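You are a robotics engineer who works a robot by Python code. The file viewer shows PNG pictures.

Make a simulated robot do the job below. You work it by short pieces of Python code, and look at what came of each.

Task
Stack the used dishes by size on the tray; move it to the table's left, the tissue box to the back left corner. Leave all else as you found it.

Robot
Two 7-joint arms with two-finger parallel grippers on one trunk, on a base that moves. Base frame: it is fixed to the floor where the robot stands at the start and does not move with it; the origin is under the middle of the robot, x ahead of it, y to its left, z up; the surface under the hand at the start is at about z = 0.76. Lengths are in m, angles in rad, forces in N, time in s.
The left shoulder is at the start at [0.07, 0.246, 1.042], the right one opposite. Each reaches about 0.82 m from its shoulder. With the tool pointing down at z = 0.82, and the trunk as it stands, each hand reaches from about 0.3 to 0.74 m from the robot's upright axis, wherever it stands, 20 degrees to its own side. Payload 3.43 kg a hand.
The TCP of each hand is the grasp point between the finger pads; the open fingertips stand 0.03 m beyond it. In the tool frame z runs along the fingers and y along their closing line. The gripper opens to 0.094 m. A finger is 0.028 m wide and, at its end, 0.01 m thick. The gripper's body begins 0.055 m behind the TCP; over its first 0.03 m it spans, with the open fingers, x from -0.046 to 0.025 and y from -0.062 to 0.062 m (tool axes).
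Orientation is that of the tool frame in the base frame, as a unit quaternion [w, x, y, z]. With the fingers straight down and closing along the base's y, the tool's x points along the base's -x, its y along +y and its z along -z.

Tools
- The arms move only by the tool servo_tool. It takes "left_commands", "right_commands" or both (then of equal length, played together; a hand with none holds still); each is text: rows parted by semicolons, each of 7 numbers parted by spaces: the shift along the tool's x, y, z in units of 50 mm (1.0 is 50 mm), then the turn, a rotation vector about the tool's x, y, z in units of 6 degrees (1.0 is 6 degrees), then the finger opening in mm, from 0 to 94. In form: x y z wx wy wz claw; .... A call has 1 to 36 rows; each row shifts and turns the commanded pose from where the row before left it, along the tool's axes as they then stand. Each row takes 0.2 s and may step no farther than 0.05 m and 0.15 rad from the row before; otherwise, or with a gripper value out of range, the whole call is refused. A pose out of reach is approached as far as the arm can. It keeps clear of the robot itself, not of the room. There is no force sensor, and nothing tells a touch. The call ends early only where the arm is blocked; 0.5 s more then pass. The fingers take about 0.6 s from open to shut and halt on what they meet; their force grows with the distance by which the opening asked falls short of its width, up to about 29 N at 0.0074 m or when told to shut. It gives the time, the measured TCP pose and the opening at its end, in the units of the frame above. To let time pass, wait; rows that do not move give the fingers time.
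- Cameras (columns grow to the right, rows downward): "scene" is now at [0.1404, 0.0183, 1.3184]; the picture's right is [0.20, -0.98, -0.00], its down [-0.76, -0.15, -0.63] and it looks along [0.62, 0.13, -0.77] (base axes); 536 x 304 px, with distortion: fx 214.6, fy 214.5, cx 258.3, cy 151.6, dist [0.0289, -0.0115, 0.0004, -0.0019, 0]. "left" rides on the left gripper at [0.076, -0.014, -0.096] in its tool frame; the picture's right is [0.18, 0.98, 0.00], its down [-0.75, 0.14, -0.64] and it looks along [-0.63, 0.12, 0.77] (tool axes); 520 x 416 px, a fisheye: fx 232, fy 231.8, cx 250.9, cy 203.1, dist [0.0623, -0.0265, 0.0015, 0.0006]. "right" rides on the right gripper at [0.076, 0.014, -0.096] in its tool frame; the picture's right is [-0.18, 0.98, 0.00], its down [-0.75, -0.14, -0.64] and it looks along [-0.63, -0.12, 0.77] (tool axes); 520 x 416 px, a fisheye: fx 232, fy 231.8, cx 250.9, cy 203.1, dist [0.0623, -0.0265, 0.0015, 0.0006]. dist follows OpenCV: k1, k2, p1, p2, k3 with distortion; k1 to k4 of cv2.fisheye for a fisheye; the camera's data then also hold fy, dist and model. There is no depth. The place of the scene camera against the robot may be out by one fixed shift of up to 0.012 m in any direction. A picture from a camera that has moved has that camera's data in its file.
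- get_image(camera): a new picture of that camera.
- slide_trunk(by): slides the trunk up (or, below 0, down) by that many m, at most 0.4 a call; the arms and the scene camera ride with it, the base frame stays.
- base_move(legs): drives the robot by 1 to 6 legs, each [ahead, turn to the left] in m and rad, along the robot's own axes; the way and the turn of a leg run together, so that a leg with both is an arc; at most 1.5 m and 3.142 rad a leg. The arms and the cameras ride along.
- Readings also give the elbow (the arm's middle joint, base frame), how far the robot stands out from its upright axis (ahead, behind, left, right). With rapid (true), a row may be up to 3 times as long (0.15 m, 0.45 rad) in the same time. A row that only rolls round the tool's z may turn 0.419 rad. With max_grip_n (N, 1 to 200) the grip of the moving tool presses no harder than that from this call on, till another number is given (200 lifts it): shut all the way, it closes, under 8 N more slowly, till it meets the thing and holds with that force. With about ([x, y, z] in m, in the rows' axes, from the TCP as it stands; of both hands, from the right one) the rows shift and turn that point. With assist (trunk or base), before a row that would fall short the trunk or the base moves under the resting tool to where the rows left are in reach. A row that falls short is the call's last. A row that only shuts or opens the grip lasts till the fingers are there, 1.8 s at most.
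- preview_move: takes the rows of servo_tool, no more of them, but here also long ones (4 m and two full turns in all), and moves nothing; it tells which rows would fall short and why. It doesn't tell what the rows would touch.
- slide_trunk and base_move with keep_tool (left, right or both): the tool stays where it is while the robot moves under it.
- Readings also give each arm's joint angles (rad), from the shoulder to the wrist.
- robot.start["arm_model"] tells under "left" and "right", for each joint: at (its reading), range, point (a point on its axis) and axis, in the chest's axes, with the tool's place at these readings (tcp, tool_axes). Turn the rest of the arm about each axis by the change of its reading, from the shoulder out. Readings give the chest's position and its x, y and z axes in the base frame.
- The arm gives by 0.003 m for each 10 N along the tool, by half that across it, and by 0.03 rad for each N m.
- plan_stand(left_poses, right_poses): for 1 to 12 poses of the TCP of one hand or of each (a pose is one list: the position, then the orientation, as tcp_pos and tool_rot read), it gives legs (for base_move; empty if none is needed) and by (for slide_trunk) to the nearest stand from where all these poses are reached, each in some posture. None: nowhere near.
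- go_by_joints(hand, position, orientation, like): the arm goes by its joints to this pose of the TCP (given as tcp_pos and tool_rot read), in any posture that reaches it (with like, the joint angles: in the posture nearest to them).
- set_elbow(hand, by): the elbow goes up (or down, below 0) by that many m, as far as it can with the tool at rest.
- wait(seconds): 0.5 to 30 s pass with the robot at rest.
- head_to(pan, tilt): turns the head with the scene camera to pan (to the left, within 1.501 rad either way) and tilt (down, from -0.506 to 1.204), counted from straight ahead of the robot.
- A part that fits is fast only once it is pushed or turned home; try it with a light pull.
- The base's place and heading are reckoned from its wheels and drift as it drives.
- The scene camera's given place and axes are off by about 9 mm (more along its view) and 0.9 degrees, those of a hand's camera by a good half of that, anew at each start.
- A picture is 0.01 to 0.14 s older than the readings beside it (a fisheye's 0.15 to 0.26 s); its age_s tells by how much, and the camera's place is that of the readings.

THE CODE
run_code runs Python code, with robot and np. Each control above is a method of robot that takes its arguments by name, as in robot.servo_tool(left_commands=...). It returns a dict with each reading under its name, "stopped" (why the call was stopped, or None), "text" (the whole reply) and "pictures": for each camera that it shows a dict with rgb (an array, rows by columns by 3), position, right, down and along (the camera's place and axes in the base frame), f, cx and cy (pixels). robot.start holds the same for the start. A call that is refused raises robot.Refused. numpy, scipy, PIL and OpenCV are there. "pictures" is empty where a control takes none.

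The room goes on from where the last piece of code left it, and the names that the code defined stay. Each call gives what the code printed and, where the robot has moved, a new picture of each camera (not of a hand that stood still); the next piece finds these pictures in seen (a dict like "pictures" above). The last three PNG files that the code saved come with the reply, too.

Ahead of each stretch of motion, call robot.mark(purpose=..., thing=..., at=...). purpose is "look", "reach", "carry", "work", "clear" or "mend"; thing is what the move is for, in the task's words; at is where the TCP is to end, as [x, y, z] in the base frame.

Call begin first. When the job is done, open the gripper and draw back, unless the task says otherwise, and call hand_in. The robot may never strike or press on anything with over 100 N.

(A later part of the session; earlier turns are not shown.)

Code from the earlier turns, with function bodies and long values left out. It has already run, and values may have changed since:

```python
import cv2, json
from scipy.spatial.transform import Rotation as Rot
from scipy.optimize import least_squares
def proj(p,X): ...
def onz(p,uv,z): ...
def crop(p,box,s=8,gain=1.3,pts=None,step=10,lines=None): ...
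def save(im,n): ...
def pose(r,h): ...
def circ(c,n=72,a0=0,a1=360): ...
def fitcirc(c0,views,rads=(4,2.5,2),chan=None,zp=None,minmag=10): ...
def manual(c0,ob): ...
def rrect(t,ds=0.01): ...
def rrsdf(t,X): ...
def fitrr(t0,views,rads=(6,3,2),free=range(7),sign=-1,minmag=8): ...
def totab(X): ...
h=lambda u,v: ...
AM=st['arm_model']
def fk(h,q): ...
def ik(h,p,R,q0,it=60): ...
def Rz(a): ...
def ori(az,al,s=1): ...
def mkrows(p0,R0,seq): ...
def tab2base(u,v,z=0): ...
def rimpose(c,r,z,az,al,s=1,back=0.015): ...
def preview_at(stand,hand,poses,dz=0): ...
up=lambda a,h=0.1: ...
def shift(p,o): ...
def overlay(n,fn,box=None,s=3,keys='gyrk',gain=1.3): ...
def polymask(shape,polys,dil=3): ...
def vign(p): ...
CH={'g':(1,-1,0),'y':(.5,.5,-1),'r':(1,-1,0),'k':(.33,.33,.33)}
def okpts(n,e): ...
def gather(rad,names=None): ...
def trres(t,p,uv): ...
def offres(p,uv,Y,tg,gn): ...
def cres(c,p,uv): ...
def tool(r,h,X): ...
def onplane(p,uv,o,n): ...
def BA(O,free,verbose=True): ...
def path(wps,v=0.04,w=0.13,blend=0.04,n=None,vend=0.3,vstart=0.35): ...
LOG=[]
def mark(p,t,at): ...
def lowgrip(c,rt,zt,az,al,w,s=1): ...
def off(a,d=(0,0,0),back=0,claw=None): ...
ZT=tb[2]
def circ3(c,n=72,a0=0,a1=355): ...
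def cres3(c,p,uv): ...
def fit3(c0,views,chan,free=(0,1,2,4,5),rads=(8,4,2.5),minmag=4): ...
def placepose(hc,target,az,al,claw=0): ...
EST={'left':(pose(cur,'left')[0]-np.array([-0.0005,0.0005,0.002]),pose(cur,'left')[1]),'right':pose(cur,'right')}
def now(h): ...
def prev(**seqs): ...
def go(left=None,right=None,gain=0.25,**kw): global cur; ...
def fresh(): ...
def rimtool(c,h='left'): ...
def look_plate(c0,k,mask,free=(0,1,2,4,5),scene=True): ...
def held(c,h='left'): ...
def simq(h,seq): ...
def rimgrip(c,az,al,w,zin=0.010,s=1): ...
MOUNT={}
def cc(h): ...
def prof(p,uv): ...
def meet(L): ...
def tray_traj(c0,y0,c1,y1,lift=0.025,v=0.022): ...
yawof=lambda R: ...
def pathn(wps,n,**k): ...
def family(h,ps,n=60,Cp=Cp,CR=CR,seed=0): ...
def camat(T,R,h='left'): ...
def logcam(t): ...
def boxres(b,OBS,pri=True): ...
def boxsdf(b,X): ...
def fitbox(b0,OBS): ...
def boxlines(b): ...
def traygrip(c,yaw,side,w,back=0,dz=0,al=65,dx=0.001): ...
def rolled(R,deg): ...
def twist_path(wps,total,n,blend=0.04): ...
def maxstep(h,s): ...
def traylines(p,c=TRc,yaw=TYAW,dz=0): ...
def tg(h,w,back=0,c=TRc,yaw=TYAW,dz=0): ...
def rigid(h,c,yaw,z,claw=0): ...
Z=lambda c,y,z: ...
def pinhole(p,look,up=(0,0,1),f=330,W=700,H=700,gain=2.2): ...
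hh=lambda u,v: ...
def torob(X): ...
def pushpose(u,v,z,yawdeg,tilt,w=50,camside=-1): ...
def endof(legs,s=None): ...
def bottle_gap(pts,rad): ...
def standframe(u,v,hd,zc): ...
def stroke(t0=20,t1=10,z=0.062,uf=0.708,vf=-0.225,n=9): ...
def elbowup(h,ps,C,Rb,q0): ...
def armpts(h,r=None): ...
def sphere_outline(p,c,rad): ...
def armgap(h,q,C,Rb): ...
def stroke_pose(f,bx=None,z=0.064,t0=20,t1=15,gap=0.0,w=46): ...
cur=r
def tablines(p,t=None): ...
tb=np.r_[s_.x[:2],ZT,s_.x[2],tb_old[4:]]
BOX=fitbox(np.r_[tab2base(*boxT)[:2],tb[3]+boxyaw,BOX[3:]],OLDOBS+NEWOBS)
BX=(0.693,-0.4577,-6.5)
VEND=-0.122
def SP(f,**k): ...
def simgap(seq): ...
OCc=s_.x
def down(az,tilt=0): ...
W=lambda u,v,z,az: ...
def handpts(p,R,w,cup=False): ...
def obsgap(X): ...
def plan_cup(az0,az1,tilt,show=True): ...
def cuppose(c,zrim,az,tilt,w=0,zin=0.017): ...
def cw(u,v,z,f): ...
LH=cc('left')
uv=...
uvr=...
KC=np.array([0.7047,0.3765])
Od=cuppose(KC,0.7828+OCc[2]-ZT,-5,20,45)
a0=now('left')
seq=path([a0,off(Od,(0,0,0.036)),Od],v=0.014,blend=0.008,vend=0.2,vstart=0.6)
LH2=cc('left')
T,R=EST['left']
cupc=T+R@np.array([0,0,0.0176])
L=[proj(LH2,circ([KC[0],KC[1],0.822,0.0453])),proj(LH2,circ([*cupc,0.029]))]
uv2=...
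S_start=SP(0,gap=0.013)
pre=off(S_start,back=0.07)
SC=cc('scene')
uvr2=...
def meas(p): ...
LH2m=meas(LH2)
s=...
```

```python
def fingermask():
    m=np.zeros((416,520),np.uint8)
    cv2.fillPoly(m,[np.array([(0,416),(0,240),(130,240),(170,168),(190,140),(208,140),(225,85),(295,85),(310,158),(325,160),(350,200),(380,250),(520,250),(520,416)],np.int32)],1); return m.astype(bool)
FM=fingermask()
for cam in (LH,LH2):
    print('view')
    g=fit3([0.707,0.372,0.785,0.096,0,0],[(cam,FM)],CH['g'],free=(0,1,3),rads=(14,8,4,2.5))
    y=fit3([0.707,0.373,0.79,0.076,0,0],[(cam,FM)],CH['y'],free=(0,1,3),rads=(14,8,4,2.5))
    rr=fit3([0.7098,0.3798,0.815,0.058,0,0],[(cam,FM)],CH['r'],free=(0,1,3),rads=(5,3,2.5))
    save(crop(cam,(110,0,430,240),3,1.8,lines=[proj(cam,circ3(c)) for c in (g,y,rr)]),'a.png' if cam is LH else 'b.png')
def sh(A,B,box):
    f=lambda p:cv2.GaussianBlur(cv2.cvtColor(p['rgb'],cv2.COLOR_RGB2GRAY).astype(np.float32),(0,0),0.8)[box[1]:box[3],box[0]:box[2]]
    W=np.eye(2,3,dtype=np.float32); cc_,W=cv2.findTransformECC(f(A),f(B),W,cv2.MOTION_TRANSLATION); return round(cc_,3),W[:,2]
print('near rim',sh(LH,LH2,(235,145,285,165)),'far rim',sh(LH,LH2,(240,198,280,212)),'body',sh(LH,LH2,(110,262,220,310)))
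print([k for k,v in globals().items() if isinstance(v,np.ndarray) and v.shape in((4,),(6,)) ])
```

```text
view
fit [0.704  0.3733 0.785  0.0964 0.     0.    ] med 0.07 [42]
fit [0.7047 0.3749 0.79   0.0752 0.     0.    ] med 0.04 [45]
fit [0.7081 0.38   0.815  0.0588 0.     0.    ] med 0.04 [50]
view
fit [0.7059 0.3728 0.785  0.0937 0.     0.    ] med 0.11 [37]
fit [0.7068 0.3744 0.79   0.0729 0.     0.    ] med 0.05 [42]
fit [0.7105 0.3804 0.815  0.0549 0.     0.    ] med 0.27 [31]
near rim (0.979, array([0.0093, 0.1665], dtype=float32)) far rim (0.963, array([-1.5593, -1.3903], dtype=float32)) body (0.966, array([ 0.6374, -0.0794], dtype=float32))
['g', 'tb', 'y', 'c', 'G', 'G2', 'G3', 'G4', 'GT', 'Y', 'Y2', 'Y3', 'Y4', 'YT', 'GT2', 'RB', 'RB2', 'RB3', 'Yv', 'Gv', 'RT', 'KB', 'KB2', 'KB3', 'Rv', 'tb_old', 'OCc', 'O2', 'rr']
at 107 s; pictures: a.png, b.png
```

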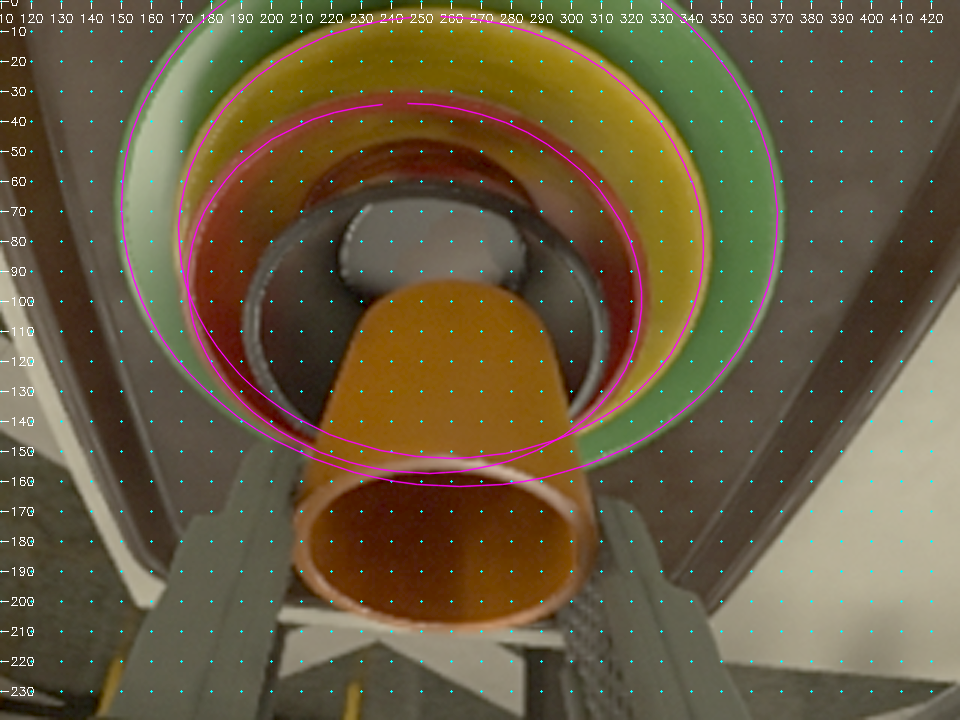

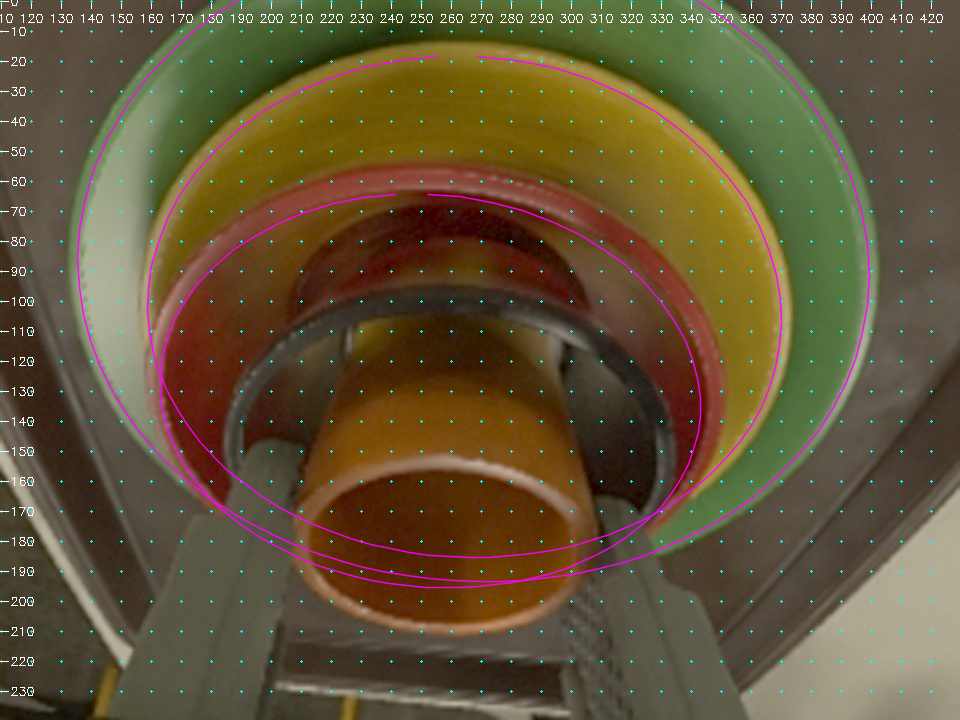

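```python
for k in ['G','G2','G3','G4','GT','GT2','Gv','Y','Y2','Y3','Y4','YT','Yv','RB','RB2','RB3','RT','Rv','KB2','KB3','OCc','O2']: print(k,globals()[k])
print(MOUNT['left'])
g=fit3([0.705,0.373,0.78,0.098,0,0],[(LH,FM),(LH2,FM)],CH['g'],free=(0,1,2,3),rads=(8,4,2.5))
y=fit3([0.705,0.374,0.785,0.077,0,0],[(LH,FM),(LH2,FM)],CH['y'],free=(0,1,2,3),rads=(8,4,2.5))
for r_ in LOG[-3:]: print(r_['text'][:900]); print('--')
```

```text
G [1.0008 0.3602 0.779  0.097  0.0025 0.0034]
G2 [1.0011 0.361  0.7785 0.097  0.0015 0.0009]
G3 [0.9939 0.3556 0.8172 0.097  0.0072 0.0224]
G4 [0.6132 0.0715 0.8246 0.097  0.066  0.0644]
GT [ 0.6167  0.0691  0.7817  0.097   0.006  -0.0006]
GT2 [0.613  0.0764 0.7832 0.097  0.0127 0.0043]
Gv [0.6127 0.0747 0.7819 0.097  0.0127 0.0043]
Y [0.7986 0.392  0.7802 0.0763 0.0071 0.0131]
Y2 [0.8004 0.3898 0.7793 0.0763 0.0092 0.0132]
Y3 [ 0.8038  0.3769  0.8318  0.0763 -0.0199 -0.0042]
Y4 [0.6164 0.0689 0.8164 0.0763 0.0265 0.0329]
YT [0.6115 0.0775 0.7885 0.0763 0.0248 0.0181]
Yv [0.6115 0.0763 0.7865 0.0763 0.0248 0.0181]
RB [0.6397 0.3993 0.794  0.0605 0.     0.    ]
RB2 [ 0.646   0.3941  0.854   0.0605 -0.0679 -0.0236]
RB3 [ 0.6101  0.0777  0.844   0.0605 -0.0006  0.0025]
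RT [ 0.6132  0.0772  0.8083  0.0605 -0.0023 -0.0074]
Rv [ 0.6134  0.0765  0.8075  0.0605 -0.0023 -0.0074]
KB2 [0.5156 0.3882 0.8035 0.0446 0.0175 0.0225]
KB3 [0.6149 0.0753 0.8477 0.0446 0.0009 0.0593]
OCc [ 1.0391 -0.1649  0.8175  0.0274]
O2 [ 1.0487 -0.1591  0.8112  0.0274  0.      0.    ]
(array([ 0.0759, -0.0171, -0.0911]), array([[ 0.1855,  0.9826,  0.0061],
       [-0.7494,  0.1455, -0.6458],
       [-0.6356,  0.1153,  0.7635]]))
fit [0.6969 0.3738 0.7739 0.1022 0.     0.    ] med 0.15 [41, 40]
fit [0.6986 0.3754 0.7805 0.079  0.     0.    ] med 0.22 [44, 41]
clock: 99.3
left_tcp_pos: [1.0335, -0.168, 0.8323]
left_tool_rot: [0.168, -0.296, 0.939, 0.054]
left_opening: 0.0574
left_joint angles: [1.337, 0.819, 0.984, 0.7, 1.349, 1.223, -1.623]
left_elbow: [0.8114, 0.0218, 1.1834]
right_tcp_pos: [0.3822, -0.3499, 1.0984]
right_tool_rot: [-0.279, 0.768, -0.541, 0.198]
right_opening: 0.0263
right_joint angles: [2.039, 0.787, 0.984, 1.81, 2.211, 0.939, 0.279]
right_elbow: [-0.0215, -0.2497, 1.3354]
left joints allow a turn about the tool's z of: [1.396, -4.712]
trunk travel left (down, up): [-0.831, 0.009]
robot x, y, heading: [0.305, 0.1467, -1.254]
stands out: [0.605, 0.272, 0.628, 0.512]
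chest position: [0.304, 0.148, 1.2506]
chest axes: [[0.3118, -0.9502, 0.0], [0.9502, 0.3118, 0.0001], [-0.0001, 0.0, 1.0]]
head pan, tilt: [1.002, 0.949]
--
clock: 104.9
left_tcp_pos: [0.7127, 0.3662, 0.9038]
left_tool_rot: [-0.023, 0.976, -0.129, -0.171]
left_opening: 0.0574
left_joint angles: [0.78, 2.56, 0.878, 2.218, 1.632, 0.74, -0.033]
left_elbow: [0.6739, 0.3799, 1.3995]
right_tcp_pos: [0.3824, -0.35, 1.0983]
right_tool_rot: [-0.279, 0.768, -0.541, 0.198]
right_opening: 0.0263
right_joint angles: [2.037, 0.787, 0.984, 1.81, 2.211, 0.937, 0.279]
right_elbow: [-0.021, -0.249, 1.3393]
left joints allow a turn about the tool's z of: [2.967, -3.665]
trunk travel left (down, up): [-0.831, 0.009]
robot x, y, heading: [0.305, 0.1466, -1.254]
stands out: [0.605, 0.272, 0.582, 0.512]
chest position: [0.3043, 0.1479, 1.2513]
chest axes: [[0.3117, -0.9502, -0.0001], [0.9502, 0.3117, -0.0002], [0.0002, -0.0001, 1.0]]
head pan, tilt: [1.002, 0.949]
--
clock: 106.5
left_tcp_pos: [0.7088, 0.3738, 0.8551]
left_tool_rot: [-0.022, 0.977, -0.125, -0.171]
left_opening: 0.0574
left_joint angles: [0.812, 2.344, 0.754, 2.101, 1.723, 0.541, 0.047]
left_elbow: [0.7231, 0.3733, 1.3658]
right_tcp_pos: [0.3825, -0.3499, 1.0984]
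right_tool_rot: [-0.278, 0.769, -0.541, 0.198]
right_opening: 0.0263
right_joint angles: [2.037, 0.787, 0.984, 1.81, 2.211, 0.937, 0.279]
right_elbow: [-0.021, -0.249, 1.3393]
left joints allow a turn about the tool's z of: [2.967, -3.665]
trunk travel left (down, up): [-0.831, 0.009]
robot x, y, heading: [0.305, 0.1466, -1.254]
stands out: [0.605, 0.272, 0.583, 0.512]
chest position: [0.3043, 0.148, 1.2514]
chest axes: [[0.3118, -0.9502, -0.0001], [0.9502, 0.3118, -0.0002], [0.0002, 0.0, 1.0]]
head pan, tilt: [1.002, 0.949]
--
at 107 s; pictures: none, as the robot has not moved
```

```python
a0=now('left'); a1=off(a0,(0.0005,0.0005,-0.003))
mark('carry','used orange cup into the black bowl on the stack',a1[0])
r=go(left=[a1])
a1=now('left'); up=off(a1,(0.004,0,0.05),claw=66)
mark('clear','used orange cup',up[0])
seq=[off(a1,claw=65)]+path([off(a1,claw=65),up],v=0.022,vstart=0.35,vend=0.5)
r=go(left=seq)
fresh(); LH3=cc('left')
save(crop(LH3,(110,0,430,240),3,1.8),'a.png')
```

```text
left 1 rows; at [0.7115 0.375  0.8519] err mm [ 1.1 -0.2  0.5] deg 0.2 open 0.0574 q [0.82, 2.339, 0.744, 2.093, 1.723, 0.539, 0.047] elbow [0.7247, 0.3711, 1.3628]
stopped: None chest [0.3043, 0.1481, 1.2514] t 107.2
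left 5 rows; at [0.7153 0.3752 0.9038] err mm [0.6 0.  2.2] deg 0.2 open 0.0656 q [0.639, 2.466, 0.897, 2.192, 1.871, 0.593, -0.124] elbow [0.7062, 0.3537, 1.4098]
stopped: None chest [0.3052, 0.1486, 1.251] t 109.3
at 109 s; pictures: scene, left, a.png
```

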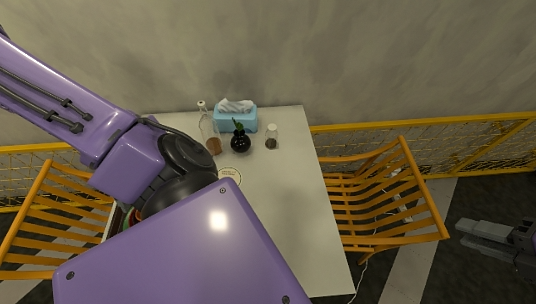

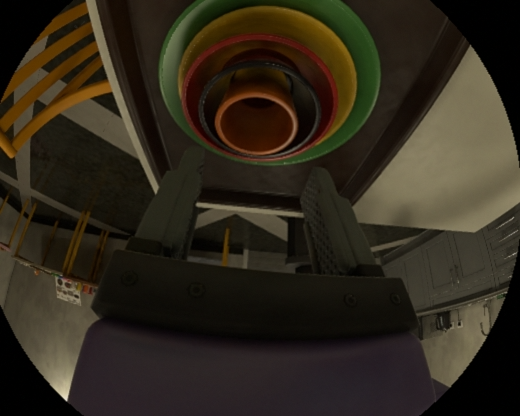

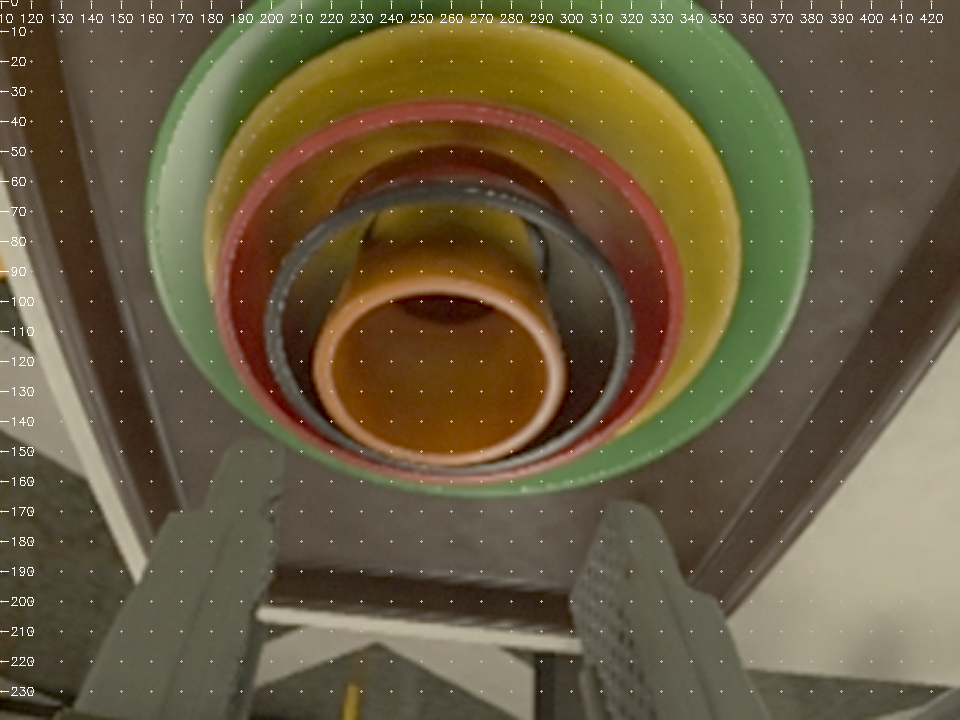

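```python
a0=now('left')
def hw(u,v,z,az,w): return (tab2base(u,v,z),down(az,20),w)
S_start=SP(0,gap=0.013); pre=off(S_start,back=0.07)
wps=[a0,hw(0.41,-0.45,0.955,-50,56),hw(0.55,-0.595,0.985,-82,48),off(pre,(0,0,0.05)),pre]
seqR=path(wps,v=0.045,blend=0.07,vend=0.4)
print(len(seqR))
print(robot.preview_move(left_commands=mkrows(*EST['left'],seqR))['text'])
print([float(round(obsgap(handpts(p,R,w)),3)) for p,R,w in seqR])
print([float(round(boxsdf(BOX,handpts(p,R,w)).min(),3)) for p,R,w in seqR])
stroke=path([S_start]+[SP(f) for f in np.linspace(0,1,9)],v=0.025,blend=0.01)
simgap(seqR+[S_start]+stroke)
```

```text
18
every row is in reach
[0.187, 0.152, 0.108, 0.078, 0.055, 0.061, 0.07, 0.075, 0.051, 0.035, 0.025, 0.038, 0.063, 0.06, 0.058, 0.066, 0.058, 0.055]
[0.328, 0.302, 0.272, 0.248, 0.232, 0.222, 0.214, 0.208, 0.2, 0.172, 0.147, 0.13, 0.12, 0.113, 0.108, 0.097, 0.075, 0.06]
[ 0.276 -0.174] 0.905 el [ 0.27 -0.19] 1.41 [ 0.6   2.45  0.95  2.23  1.84  0.59 -0.07] gap 0.209 err 0.0000
[ 0.289 -0.202] 0.910 el [ 0.29 -0.2 ] 1.42 [0.53 2.42 1.08 2.28 1.79 0.59 0.01] gap 0.181 err 0.0000
[ 0.308 -0.241] 0.917 el [ 0.3  -0.22] 1.42 [0.45 2.4  1.27 2.34 1.71 0.64 0.11] gap 0.144 err 0.0001
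[ 0.328 -0.28 ] 0.924 el [ 0.32 -0.23] 1.42 [0.4  2.37 1.45 2.38 1.65 0.73 0.17] gap 0.115 err 0.0001
[ 0.347 -0.32 ] 0.931 el [ 0.33 -0.24] 1.42 [0.38 2.32 1.63 2.38 1.6  0.84 0.19] gap 0.095 err 0.0001
[ 0.366 -0.359] 0.938 el [ 0.34 -0.24] 1.41 [0.36 2.26 1.81 2.36 1.57 0.97 0.19] gap 0.089 err 0.0001
[ 0.385 -0.398] 0.946 el [ 0.36 -0.25] 1.39 [0.33 2.18 1.98 2.31 1.53 1.11 0.15] gap 0.097 err 0.0000
[ 0.407 -0.435] 0.953 el [ 0.38 -0.26] 1.37 [0.28 2.08 2.15 2.23 1.48 1.26 0.08] gap 0.114 err 0.0001
[ 0.432 -0.47 ] 0.959 el [ 0.4  -0.27] 1.35 [ 0.21  1.98  2.34  2.13  1.4   1.43 -0.04] gap 0.136 err 0.0001
[ 0.461 -0.503] 0.966 el [ 0.41 -0.28] 1.31 [ 0.14  1.83  2.53  2.    1.25  1.64 -0.21] gap 0.161 err 0.0000
[ 0.491 -0.534] 0.972 el [ 0.42 -0.29] 1.25 [ 0.32  1.59  2.53  1.86  0.91  1.99 -0.49] gap 0.150 err 0.0000
[ 0.522 -0.565] 0.978 el [ 0.43 -0.31] 1.20 [ 0.48  1.4   2.52  1.71  0.58  2.26 -0.81] gap 0.133 err 0.0002
[ 0.557 -0.587] 0.980 el [ 0.43 -0.34] 1.18 [ 0.65  1.27  2.43  1.53  0.37  2.38 -1.09] gap 0.124 err 0.0001
[ 0.597 -0.6  ] 0.978 el [ 0.43 -0.37] 1.17 [ 0.79  1.17  2.34  1.34  0.27  2.38 -1.3 ] gap 0.122 err 0.0001
[ 0.64  -0.607] 0.972 el [ 0.43 -0.4 ] 1.17 [ 0.91  1.08  2.29  1.11  0.21  2.31 -1.48] gap 0.126 err 0.0001
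[ 0.671 -0.611] 0.959 el [ 0.43 -0.44] 1.17 [ 0.98  0.98  2.28  0.88  0.17  2.2  -1.59] gap 0.135 err 0.0002
[ 0.676 -0.611] 0.935 el [ 0.43 -0.45] 1.16 [ 0.96  0.92  2.3   0.79  0.18  2.11 -1.57] gap 0.134 err 0.0001
[ 0.676 -0.611] 0.917 el [ 0.42 -0.45] 1.15 [ 0.94  0.89  2.32  0.74  0.19  2.06 -1.56] gap 0.134 err 0.0000
[ 0.678 -0.587] 0.851 el [ 0.41 -0.46] 1.13 [ 0.86  0.81  2.39  0.57  0.23  1.84 -1.51] gap 0.124 err 0.0001
[ 0.679 -0.579] 0.851 el [ 0.41 -0.45] 1.13 [ 0.83  0.84  2.4   0.61  0.24  1.84 -1.51] gap 0.115 err 0.0003
[ 0.681 -0.563] 0.851 el [ 0.41 -0.44] 1.13 [ 0.78  0.89  2.42  0.68  0.27  1.84 -1.5 ] gap 0.100 err 0.0000
[ 0.685 -0.539] 0.851 el [ 0.42 -0.41] 1.13 [ 0.7   0.95  2.46  0.74  0.31  1.83 -1.5 ] gap 0.081 err 0.0000
[ 0.688 -0.515] 0.852 el [ 0.42 -0.39] 1.13 [ 0.63  1.01  2.49  0.8   0.36  1.82 -1.49] gap 0.064 err 0.0000
[ 0.691 -0.491] 0.852 el [ 0.42 -0.37] 1.13 [ 0.55  1.07  2.53  0.84  0.41  1.79 -1.49] gap 0.050 err 0.0000
[ 0.694 -0.468] 0.852 el [ 0.42 -0.36] 1.14 [ 0.49  1.12  2.53  0.86  0.5   1.75 -1.48] gap 0.037 err 0.0000
[ 0.697 -0.444] 0.852 el [ 0.42 -0.34] 1.15 [ 0.43  1.18  2.53  0.88  0.59  1.7  -1.47] gap 0.028 err 0.0000
[ 0.699 -0.42 ] 0.852 el [ 0.42 -0.33] 1.16 [ 0.37  1.23  2.53  0.9   0.69  1.64 -1.46] gap 0.022 err 0.0000
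[ 0.702 -0.396] 0.852 el [ 0.42 -0.32] 1.16 [ 0.3   1.28  2.54  0.9   0.78  1.59 -1.46] gap 0.019 err 0.0000
[ 0.704 -0.372] 0.852 el [ 0.42 -0.31] 1.17 [ 0.23  1.33  2.54  0.89  0.88  1.53 -1.47] gap 0.018 err 0.0000
[ 0.706 -0.349] 0.852 el [ 0.42 -0.3 ] 1.18 [ 0.17  1.37  2.54  0.88  0.98  1.47 -1.48] gap 0.019 err 0.0000
[ 0.707 -0.325] 0.853 el [ 0.42 -0.29] 1.19 [ 0.1   1.4   2.54  0.86  1.09  1.41 -1.5 ] gap 0.024 err 0.0000
[ 0.709 -0.301] 0.853 el [ 0.42 -0.29] 1.19 [ 0.04  1.42  2.54  0.83  1.19  1.36 -1.54] gap 0.030 err 0.0000
[ 0.71  -0.277] 0.853 el [ 0.42 -0.29] 1.20 [-0.02  1.44  2.54  0.79  1.28  1.32 -1.58] gap 0.039 err 0.0000
[ 0.711 -0.258] 0.853 el [ 0.42 -0.28] 1.20 [-0.06  1.44  2.54  0.74  1.35  1.3  -1.63] gap 0.046 err 0.0000
[ 0.712 -0.245] 0.853 el [ 0.42 -0.28] 1.19 [-0.08  1.44  2.54  0.71  1.39  1.28 -1.66] gap 0.052 err 0.0000
[ 0.712 -0.237] 0.853 el [ 0.42 -0.28] 1.19 [-0.09  1.44  2.54  0.69  1.41  1.28 -1.68] gap 0.055 err 0.0001
at 109 s; pictures: scene
```

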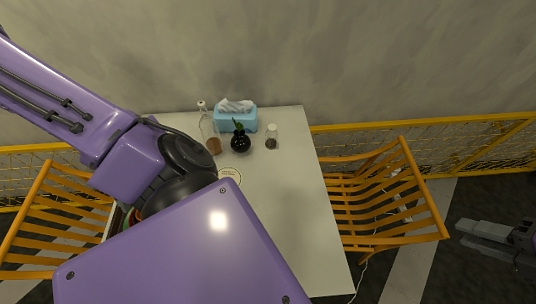

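```python
def simq(seq,q=None):
    q=np.array(cur['left_joint angles']) if q is None else q.copy(); Cp=np.array(cur['chest position']); CR=np.array(cur['chest axes']).T; out=[]
    for p,R,c in seq:
        q,e=ik('left',CR.T@(p-Cp),CR.T@R,q,100); gp,el,wr=armgap('left',q,Cp,CR); out.append((q.copy(),gp,el,e))
    return out
cands={
 'low':[hw(0.42,-0.48,0.965,-50,56),hw(0.54,-0.615,0.99,-82,48)],
 'lowlate':[hw(0.42,-0.48,0.965,-20,56),hw(0.54,-0.615,0.99,-60,48)],
 'lowearly':[hw(0.42,-0.48,0.965,-85,56),hw(0.54,-0.615,0.99,-96,48)],
 'high':[hw(0.44,-0.33,1.10,-45,56),hw(0.60,-0.50,1.10,-80,48)],
 'mid':[hw(0.43,-0.42,1.04,-50,56),hw(0.58,-0.56,1.04,-82,48)],
}
st2=stroke[::2]
for k,v in cands.items():
    s_=path([a0]+v+[off(pre,(0,0,0.05)),pre],v=0.045,blend=0.07,vend=0.4)
    o=simq(s_+[S_start]+st2); n=len(s_)
    print(k,n,'q pre',np.round(o[n-1][0],2),'el z %.2f'%o[n-1][2][2],'gap way %.3f stroke %.3f'%(min(x[1] for x in o[:n]),min(x[1] for x in o[n:])),'hand %.3f'%min(obsgap(handpts(p,R,w)) for p,R,w in s_),'err %.4f'%max(x[3] for x in o))
```

```text
low 19 q pre [ 0.95  0.9   2.29  0.74  0.22  2.05 -1.55] el z 1.15 gap way 0.091 stroke 0.019 hand 0.045 err 0.0003
lowlate 22 q pre [ 1.    0.92  2.16  0.74  0.33  2.01 -1.51] el z 1.16 gap way 0.082 stroke 0.020 hand 0.034 err 0.0003
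lowearly 21 q pre [ 0.92  0.87  2.38  0.74  0.13  2.08 -1.58] el z 1.15 gap way 0.106 stroke 0.019 hand 0.042 err 0.0002
high 20 q pre [ 0.92  0.87  2.39  0.74  0.12  2.08 -1.58] el z 1.15 gap way 0.115 stroke 0.019 hand 0.033 err 0.0319
mid 19 q pre [ 0.91  0.87  2.41  0.74  0.1   2.08 -1.59] el z 1.14 gap way 0.115 stroke 0.019 hand 0.039 err 0.0002
at 109 s; pictures: none, as the robot has not moved
```

```python
Cp=np.array(cur['chest position']); CR=np.array(cur['chest axes']).T
def ikq3(a,q3,q0):
    lo,hi=np.array(AM['left']['range']).T
    def fn(x):
        q=np.r_[x[:2],q3,x[2:]]; P,Q,_,_=fk('left',q); return np.r_[CR.T@(a[0]-Cp)-P,0.3*Rot.from_matrix(CR.T@a[1]@Q.T).as_rotvec()]
    s=least_squares(fn,np.r_[q0[:2],q0[3:]]); return np.r_[s.x[:2],q3,s.x[2:]],np.abs(s.fun).max()
q=np.array([0.95,0.9,2.29,0.74,0.22,2.05,-1.55])
for q3 in (2.29,2.0,1.8,1.6,1.4,1.2,1.0):
    q,e=ikq3(pre,q3,q); gp,el,wr=armgap('left',q,Cp,CR)
    o=simq([S_start]+st2,q)
    print(q3,np.round(q,2),'el',np.round(totab(el[:2])[0],3),'%.3f'%el[2],'stroke gaps',np.round([x[1] for x in o],3),'q3 end %.2f'%o[-1][0][2])
print(np.array(AM['left']['range']))
```

```text
2.29 [ 0.95  0.89  2.29  0.74  0.21  2.05 -1.55] el [ 0.423 -0.453] 1.152 stroke gaps [0.124 0.115 0.081 0.05  0.029 0.019 0.02  0.03  0.046 0.055] q3 end 2.53
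2.0 [ 1.07  0.94  2.    0.74  0.47  1.96 -1.46] el [ 0.429 -0.452] 1.169 stroke gaps [0.126 0.118 0.086 0.057 0.037 0.025 0.023 0.033 0.047 0.055] q3 end 2.24
1.8 [ 1.16  0.96  1.8   0.74  0.63  1.9  -1.41] el [ 0.432 -0.453] 1.180 stroke gaps [0.129 0.121 0.091 0.063 0.043 0.03  0.026 0.034 0.048 0.056] q3 end 1.94
1.6 [ 1.25  0.96  1.6   0.74  0.79  1.83 -1.37] el [ 0.434 -0.455] 1.192 stroke gaps [0.132 0.126 0.096 0.069 0.047 0.033 0.029 0.035 0.049 0.056] q3 end 1.68
1.4 [ 1.34  0.96  1.4   0.74  0.94  1.77 -1.33] el [ 0.436 -0.458] 1.202 stroke gaps [0.137 0.131 0.102 0.075 0.052 0.037 0.031 0.036 0.049 0.056] q3 end 1.44
1.2 [ 1.43  0.95  1.2   0.74  1.1   1.71 -1.3 ] el [ 0.436 -0.463] 1.213 stroke gaps [0.142 0.136 0.108 0.08  0.057 0.04  0.032 0.037 0.049 0.056] q3 end 1.22
1.0 [ 1.51  0.92  1.    0.74  1.26  1.65 -1.28] el [ 0.436 -0.47 ] 1.223 stroke gaps [0.148 0.142 0.115 0.086 0.062 0.043 0.034 0.038 0.05  0.057] q3 end 1.01
[[-1.1519  2.9671]
 [-0.4014  2.5656]
 [-2.5656  2.5656]
 [ 0.0349  2.5133]
 [-2.8623  2.8623]
 [-2.8623  2.8623]
 [-3.002   3.002 ]]
at 109 s; pictures: none, as the robot has not moved
```

```python
seqR=path([now('left')]+cands['low']+[off(pre,(0,0,0.05)),pre],v=0.043,blend=0.07,vend=0.4)
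print(robot.preview_move(left_commands=mkrows(*EST['left'],seqR))['text'])
mark('reach','tissue box',pre[0])
r=go(left=seqR)
fresh(); L6=cc('left')
save(crop(L6,(100,60,420,330),3,1.5,lines=[proj(L6,l) for l in boxlines(BOX)]),'a.png')
```

```text
every row is in reach
left 19 rows; at [ 1.038  -0.1393  0.9146] err mm [ 0.2 -0.9 -2.4] deg 0.3 open 0.046 q [1.058, 0.93, 2.025, 0.726, 0.452, 1.96, -1.468] elbow [0.8191, 0.058, 1.1662]
stopped: None chest [0.305, 0.1485, 1.2511] t 113.7
at 114 s; pictures: scene, left, a.png
```

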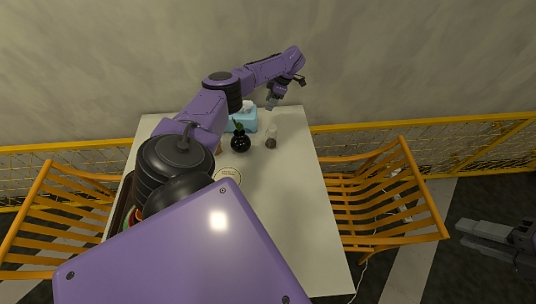

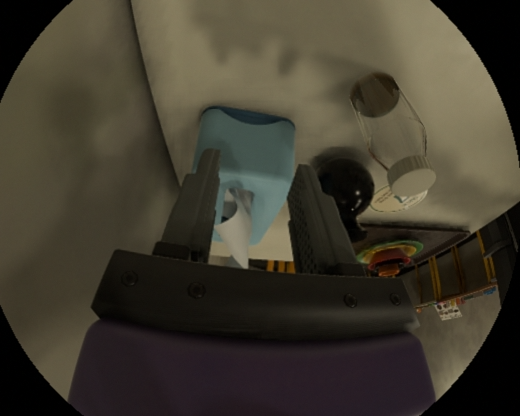

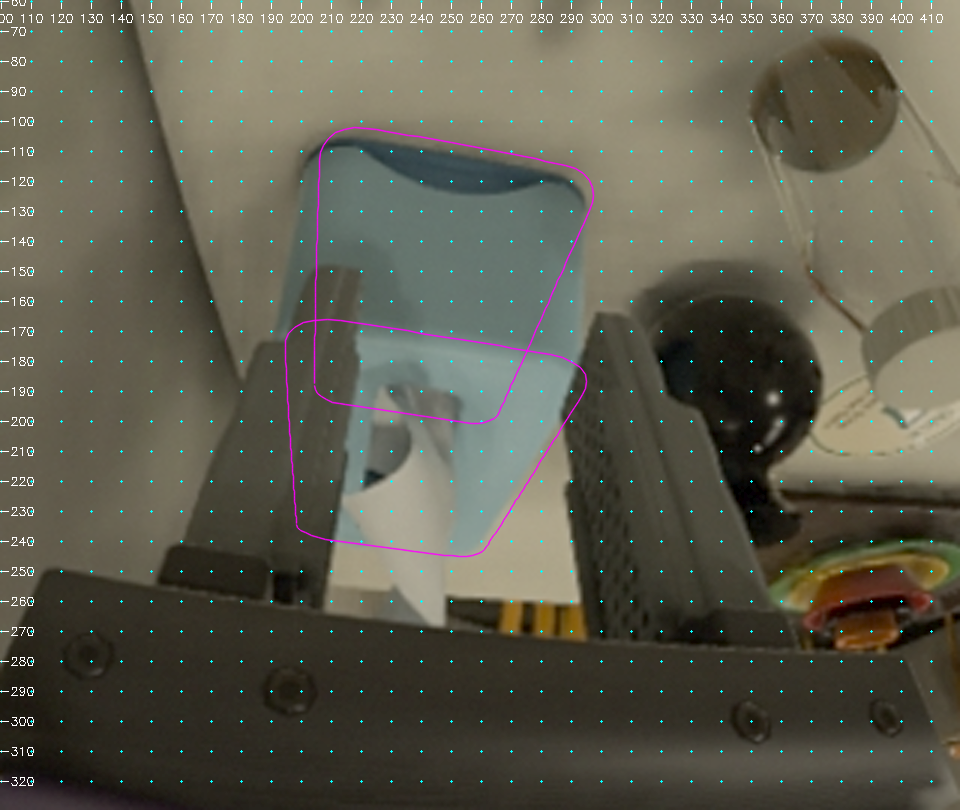

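```python
print(VEND)
save(crop(L6,(180,90,320,260),6,1.8),'a.png')
save(crop(L6,(60,0,300,260),4,1.5,lines=[l for l in tablines(L6)]),'b.png')
```

```text
-0.122
at 114 s; pictures: a.png, b.png
```

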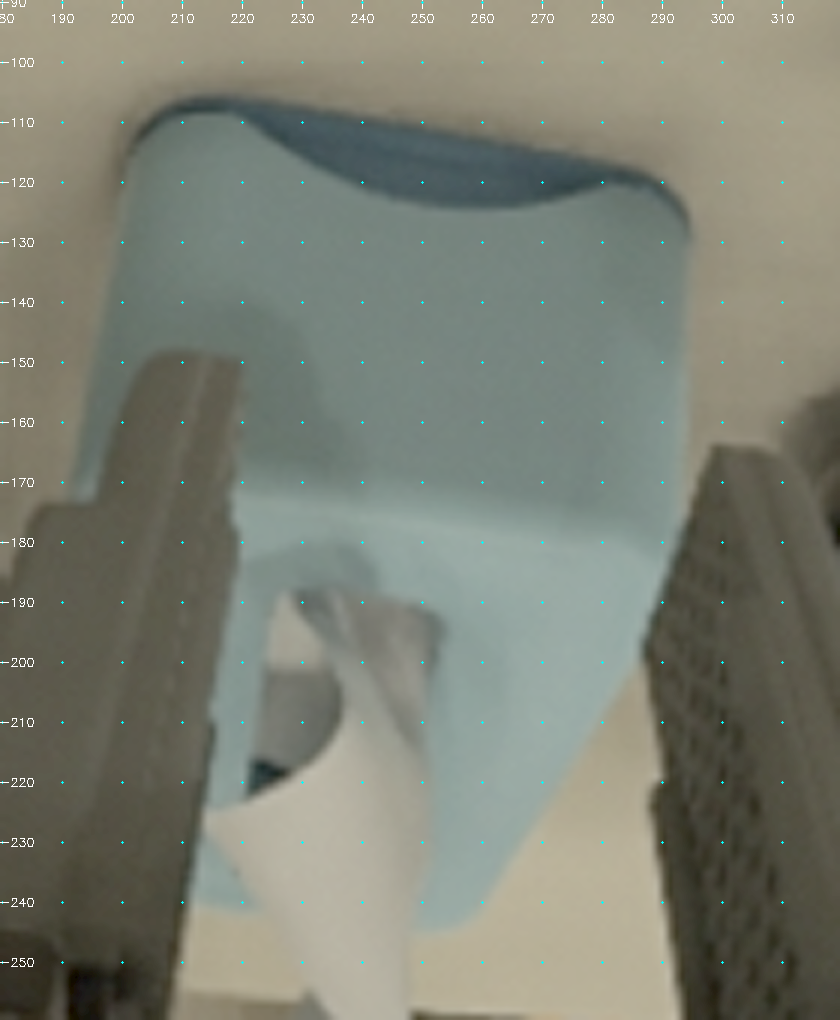

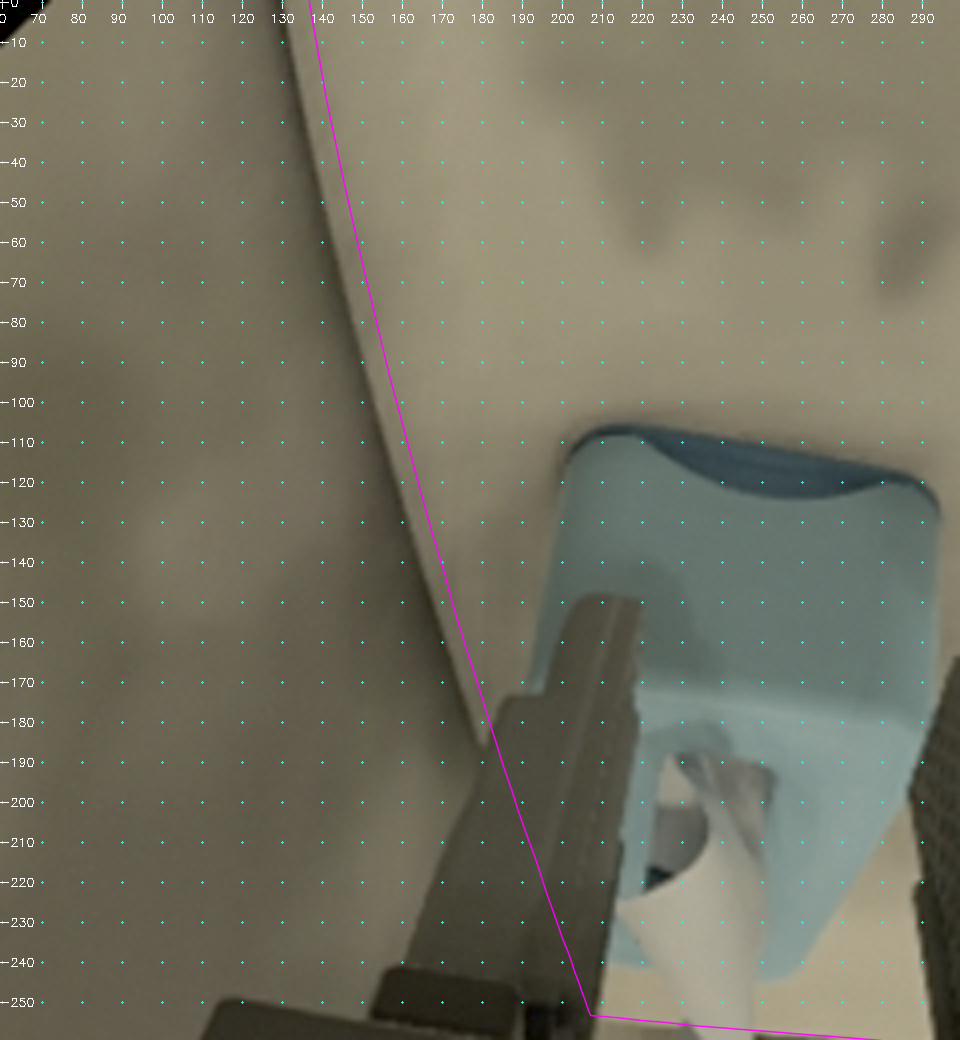

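```python
uvb=np.array([(201,115),(205,108.5),(212,105.7),(225,106.8),(240,109.3),(260,112.8),(280,116.8),(289,119.8),(294,125),(295,135),(294.5,150),(293.7,165),(198.3,130),(195,150),(192,168),(285,203),(275,218),(265,233),(259,242),(252,245),(215,240.5)],float)
def fitpose(b0,OBS,fr=(0,1,2)):
    fr=list(fr)
    def fn(x):
        b=b0.copy(); b[fr]=x-1; return boxres(b,OBS)
    s_=least_squares(fn,b0[fr]+1,x_scale=0.01,diff_step=2e-4,loss='soft_l1'); b=b0.copy(); b[fr]=s_.x-1
    print(np.round(b,4),totab(b[:2]),'yaw %.1f'%np.degrees(b[2]-tb[3]),np.round(s_.fun,1)); return b
B2=fitpose(BOX,[(L6,uvb)]); B3=fitpose(BOX,[(L6,uvb)],(0,1,2,3,4,5))
print('back edge',totab(onz(L6,np.array([(131,0),(140,45),(150,88),(160,122),(170,155),(180,185)],float),ZT)[:,:2]))
o=simq([S_start]+st2); print(np.round([x[1] for x in o],3))
RC=cc('right'); save(crop(RC,(0,0,520,416),2,1.5,step=40),'a.png')
```

```text
[ 1.085   0.0133 -0.2812  0.054   0.0986  0.0868  0.016  -0.001   0.0055] [[ 0.696  -0.4536]] yaw -6.2 [ 2.   0.6 -0.2 -0.4 -0.5 -0.5 -0.6 -0.6  0.2  1.3  1.1  0.8  1.5  0.7  0.4  1.4  0.7 -0.1 -0.5 -0.6 -0.4  0.8 -2. ]
[ 1.0859  0.0125 -0.2976  0.0556  0.0968  0.0868  0.016  -0.001   0.0055] [[ 0.697  -0.4543]] yaw -7.2 [ 1.  -0.  -0.3 -0.1 -0.   0.2  0.3 -0.  -0.3  0.2  0.  -0.3  0.4 -0.4 -0.8  0.4  0.2 -0.  -0.2 -0.3  0.1  0.8 -2. ]
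back edge [[ 0.7981 -0.6777]
 [ 0.7983 -0.6302]
 [ 0.7991 -0.5776]
 [ 0.7986 -0.5267]
 [ 0.7989 -0.4633]
 [ 0.799  -0.385 ]]
[0.126 0.118 0.085 0.057 0.037 0.024 0.023 0.032 0.047 0.055]
at 114 s; pictures: a.png
```

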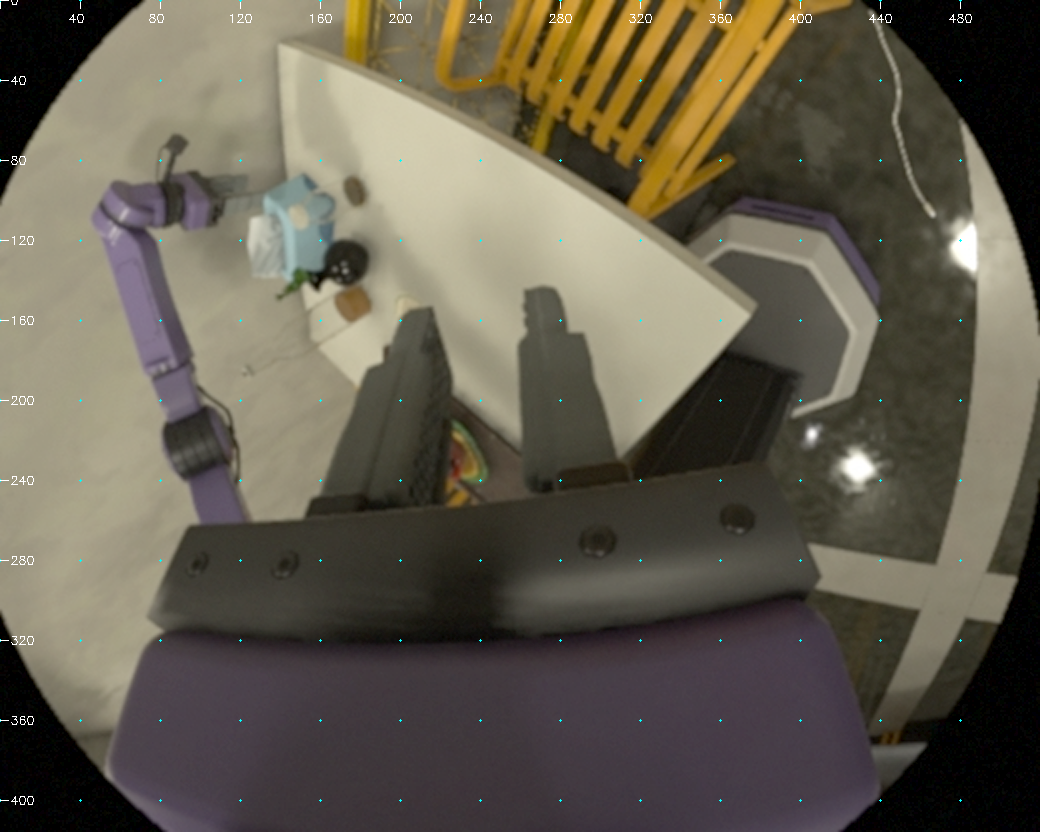

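```python
mark('reach','tissue box',pre[0])
r=robot.set_elbow(hand='left',by=0.055); cur=r; LOG.append(r); print(r['stopped'],r['left_tcp_pos'],r['left_joint angles'],r['left_elbow'],r['chest position'],EST['left'][0])
BX=(0.6966,-0.454,-6.8)
S_start=SP(0,gap=0.013)
stroke=path([S_start]+[SP(f) for f in np.linspace(0,1,9)],v=0.025,blend=0.01)
o=simq([S_start]+stroke); print(np.round([x[1] for x in o],3))
fresh(); RC=cc('right'); 
el,wr=armgap('left',np.array(cur['left_joint angles']),np.array(cur['chest position']),np.array(cur['chest axes']).T)[1:]
bt_=tab2base(0.552,-0.363,1.035)
k=int(np.argmin([x[1] for x in o])); el2,wr2=armgap('left',o[k][0],np.array(cur['chest position']),np.array(cur['chest axes']).T)[1:]
save(crop(RC,(30,60,190,270),5,1.5,step=20,lines=[proj(RC,np.linspace(el,wr,10)),proj(RC,np.linspace(el,wr,10)-[0,0,0.042]),proj(RC,np.linspace(el2,wr2,10)-[0,0,0.042])],pts=proj(RC,bt_)),'a.png')
```

```text
None [1.036, -0.1393, 0.9129] [1.419, 0.935, 1.19, 0.728, 1.122, 1.695, -1.304] [0.824, 0.047, 1.2155] [0.3046, 0.1475, 1.2524] [ 1.0378 -0.1387  0.9164]
[0.142 0.136 0.124 0.108 0.094 0.081 0.069 0.057 0.048 0.041 0.036 0.033 0.034 0.037 0.042 0.048 0.052 0.054]
at 115 s; pictures: scene, a.png
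```

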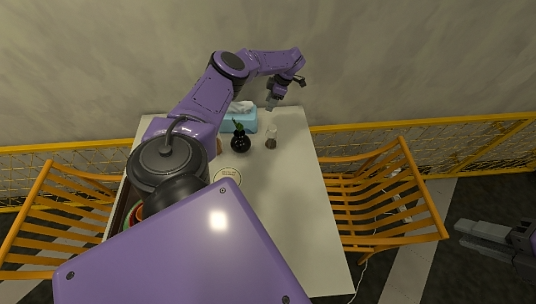

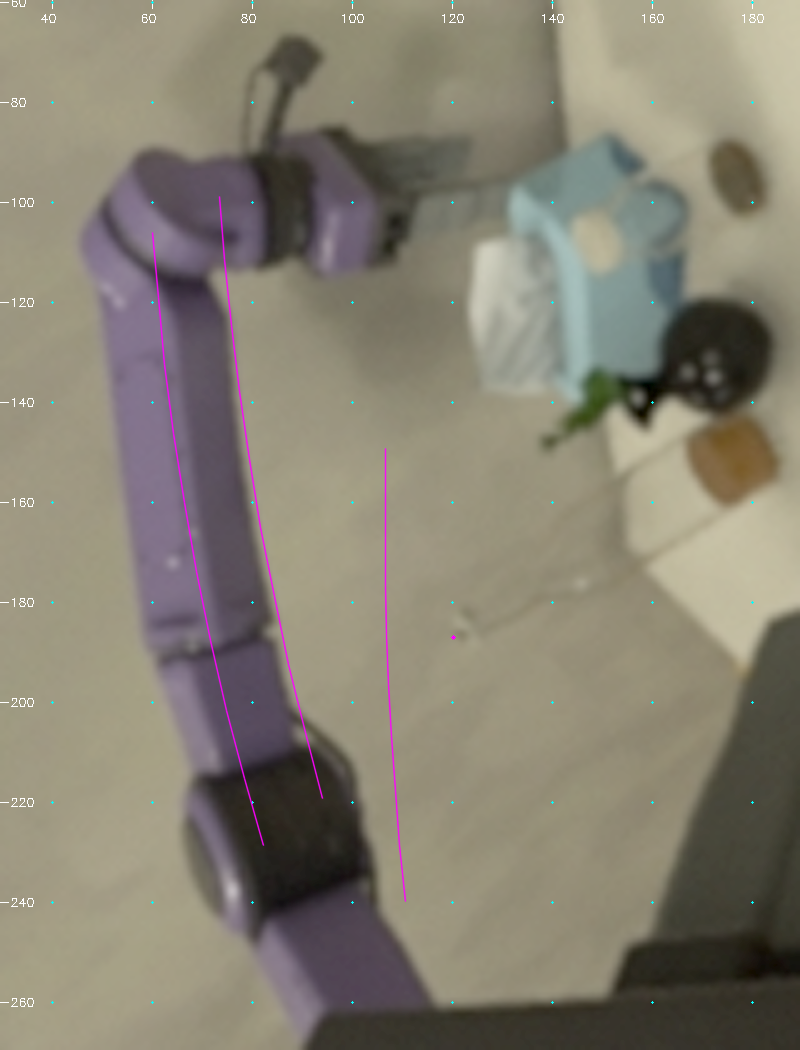

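```python
T,R=pose(cur,'left'); EST['left']=(0.4*EST['left'][0]+0.6*T,EST['left'][1])
a0=now('left')
S0=SP(0,gap=0.003)
seq=path([a0,SP(0,gap=0.018),S0],v=0.028,blend=0.012,vend=0.3)
print([float(round(boxsdf(B3,handpts(p,R,w)).min(),3)) for p,R,w in seq])
mark('reach','tissue box',S0[0])
r=go(left=seq)
mark('carry','tissue box to the back left corner',SP(1)[0])
seq=path([now('left')]+[SP(f) for f in np.linspace(0.06,0.36,4)],v=0.024,blend=0.01,vstart=0.25,vend=0.4)
r=go(left=seq)
fresh(); L7=cc('left'); RC=cc('right')
def boxat(f):
    u0,v0,y0=BX; L=VEND-v0; b=B3.copy(); b[:2]=tab2base(u0-np.radians(y0)*L*(f-f*f/2),v0+L*f)[:2]; b[2]=tb[3]+np.radians(y0*(1-f)); return b
save(crop(L7,(100,30,420,300),3,1.5,lines=[proj(L7,l) for l in boxlines(boxat(0.36))]+list(tablines(L7))),'a.png')
save(crop(RC,(30,60,190,270),5,1.5,step=20),'b.png')
```

```text
[0.055, 0.042, 0.028, 0.02, 0.011, 0.004]
left 6 rows; at [ 1.0519 -0.1023  0.8519] err mm [1.  0.4 0.7] deg 0.2 open 0.046 q [1.237, 0.902, 1.239, 0.581, 1.225, 1.534, -1.333] elbow [0.8181, 0.0469, 1.179]
stopped: None chest [0.3048, 0.1476, 1.2524] t 117.2
left 8 rows; at [1.0902 0.0158 0.852 ] err mm [1.4 0.5 0.1] deg 0.1 open 0.046 q [1.213, 1.237, 1.237, 0.836, 1.279, 1.395, -1.321] elbow [0.8453, 0.1394, 1.2036]
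stopped: None chest [0.3047, 0.1477, 1.2524] t 119.2
at 119 s; pictures: scene, left, a.png, b.png
```

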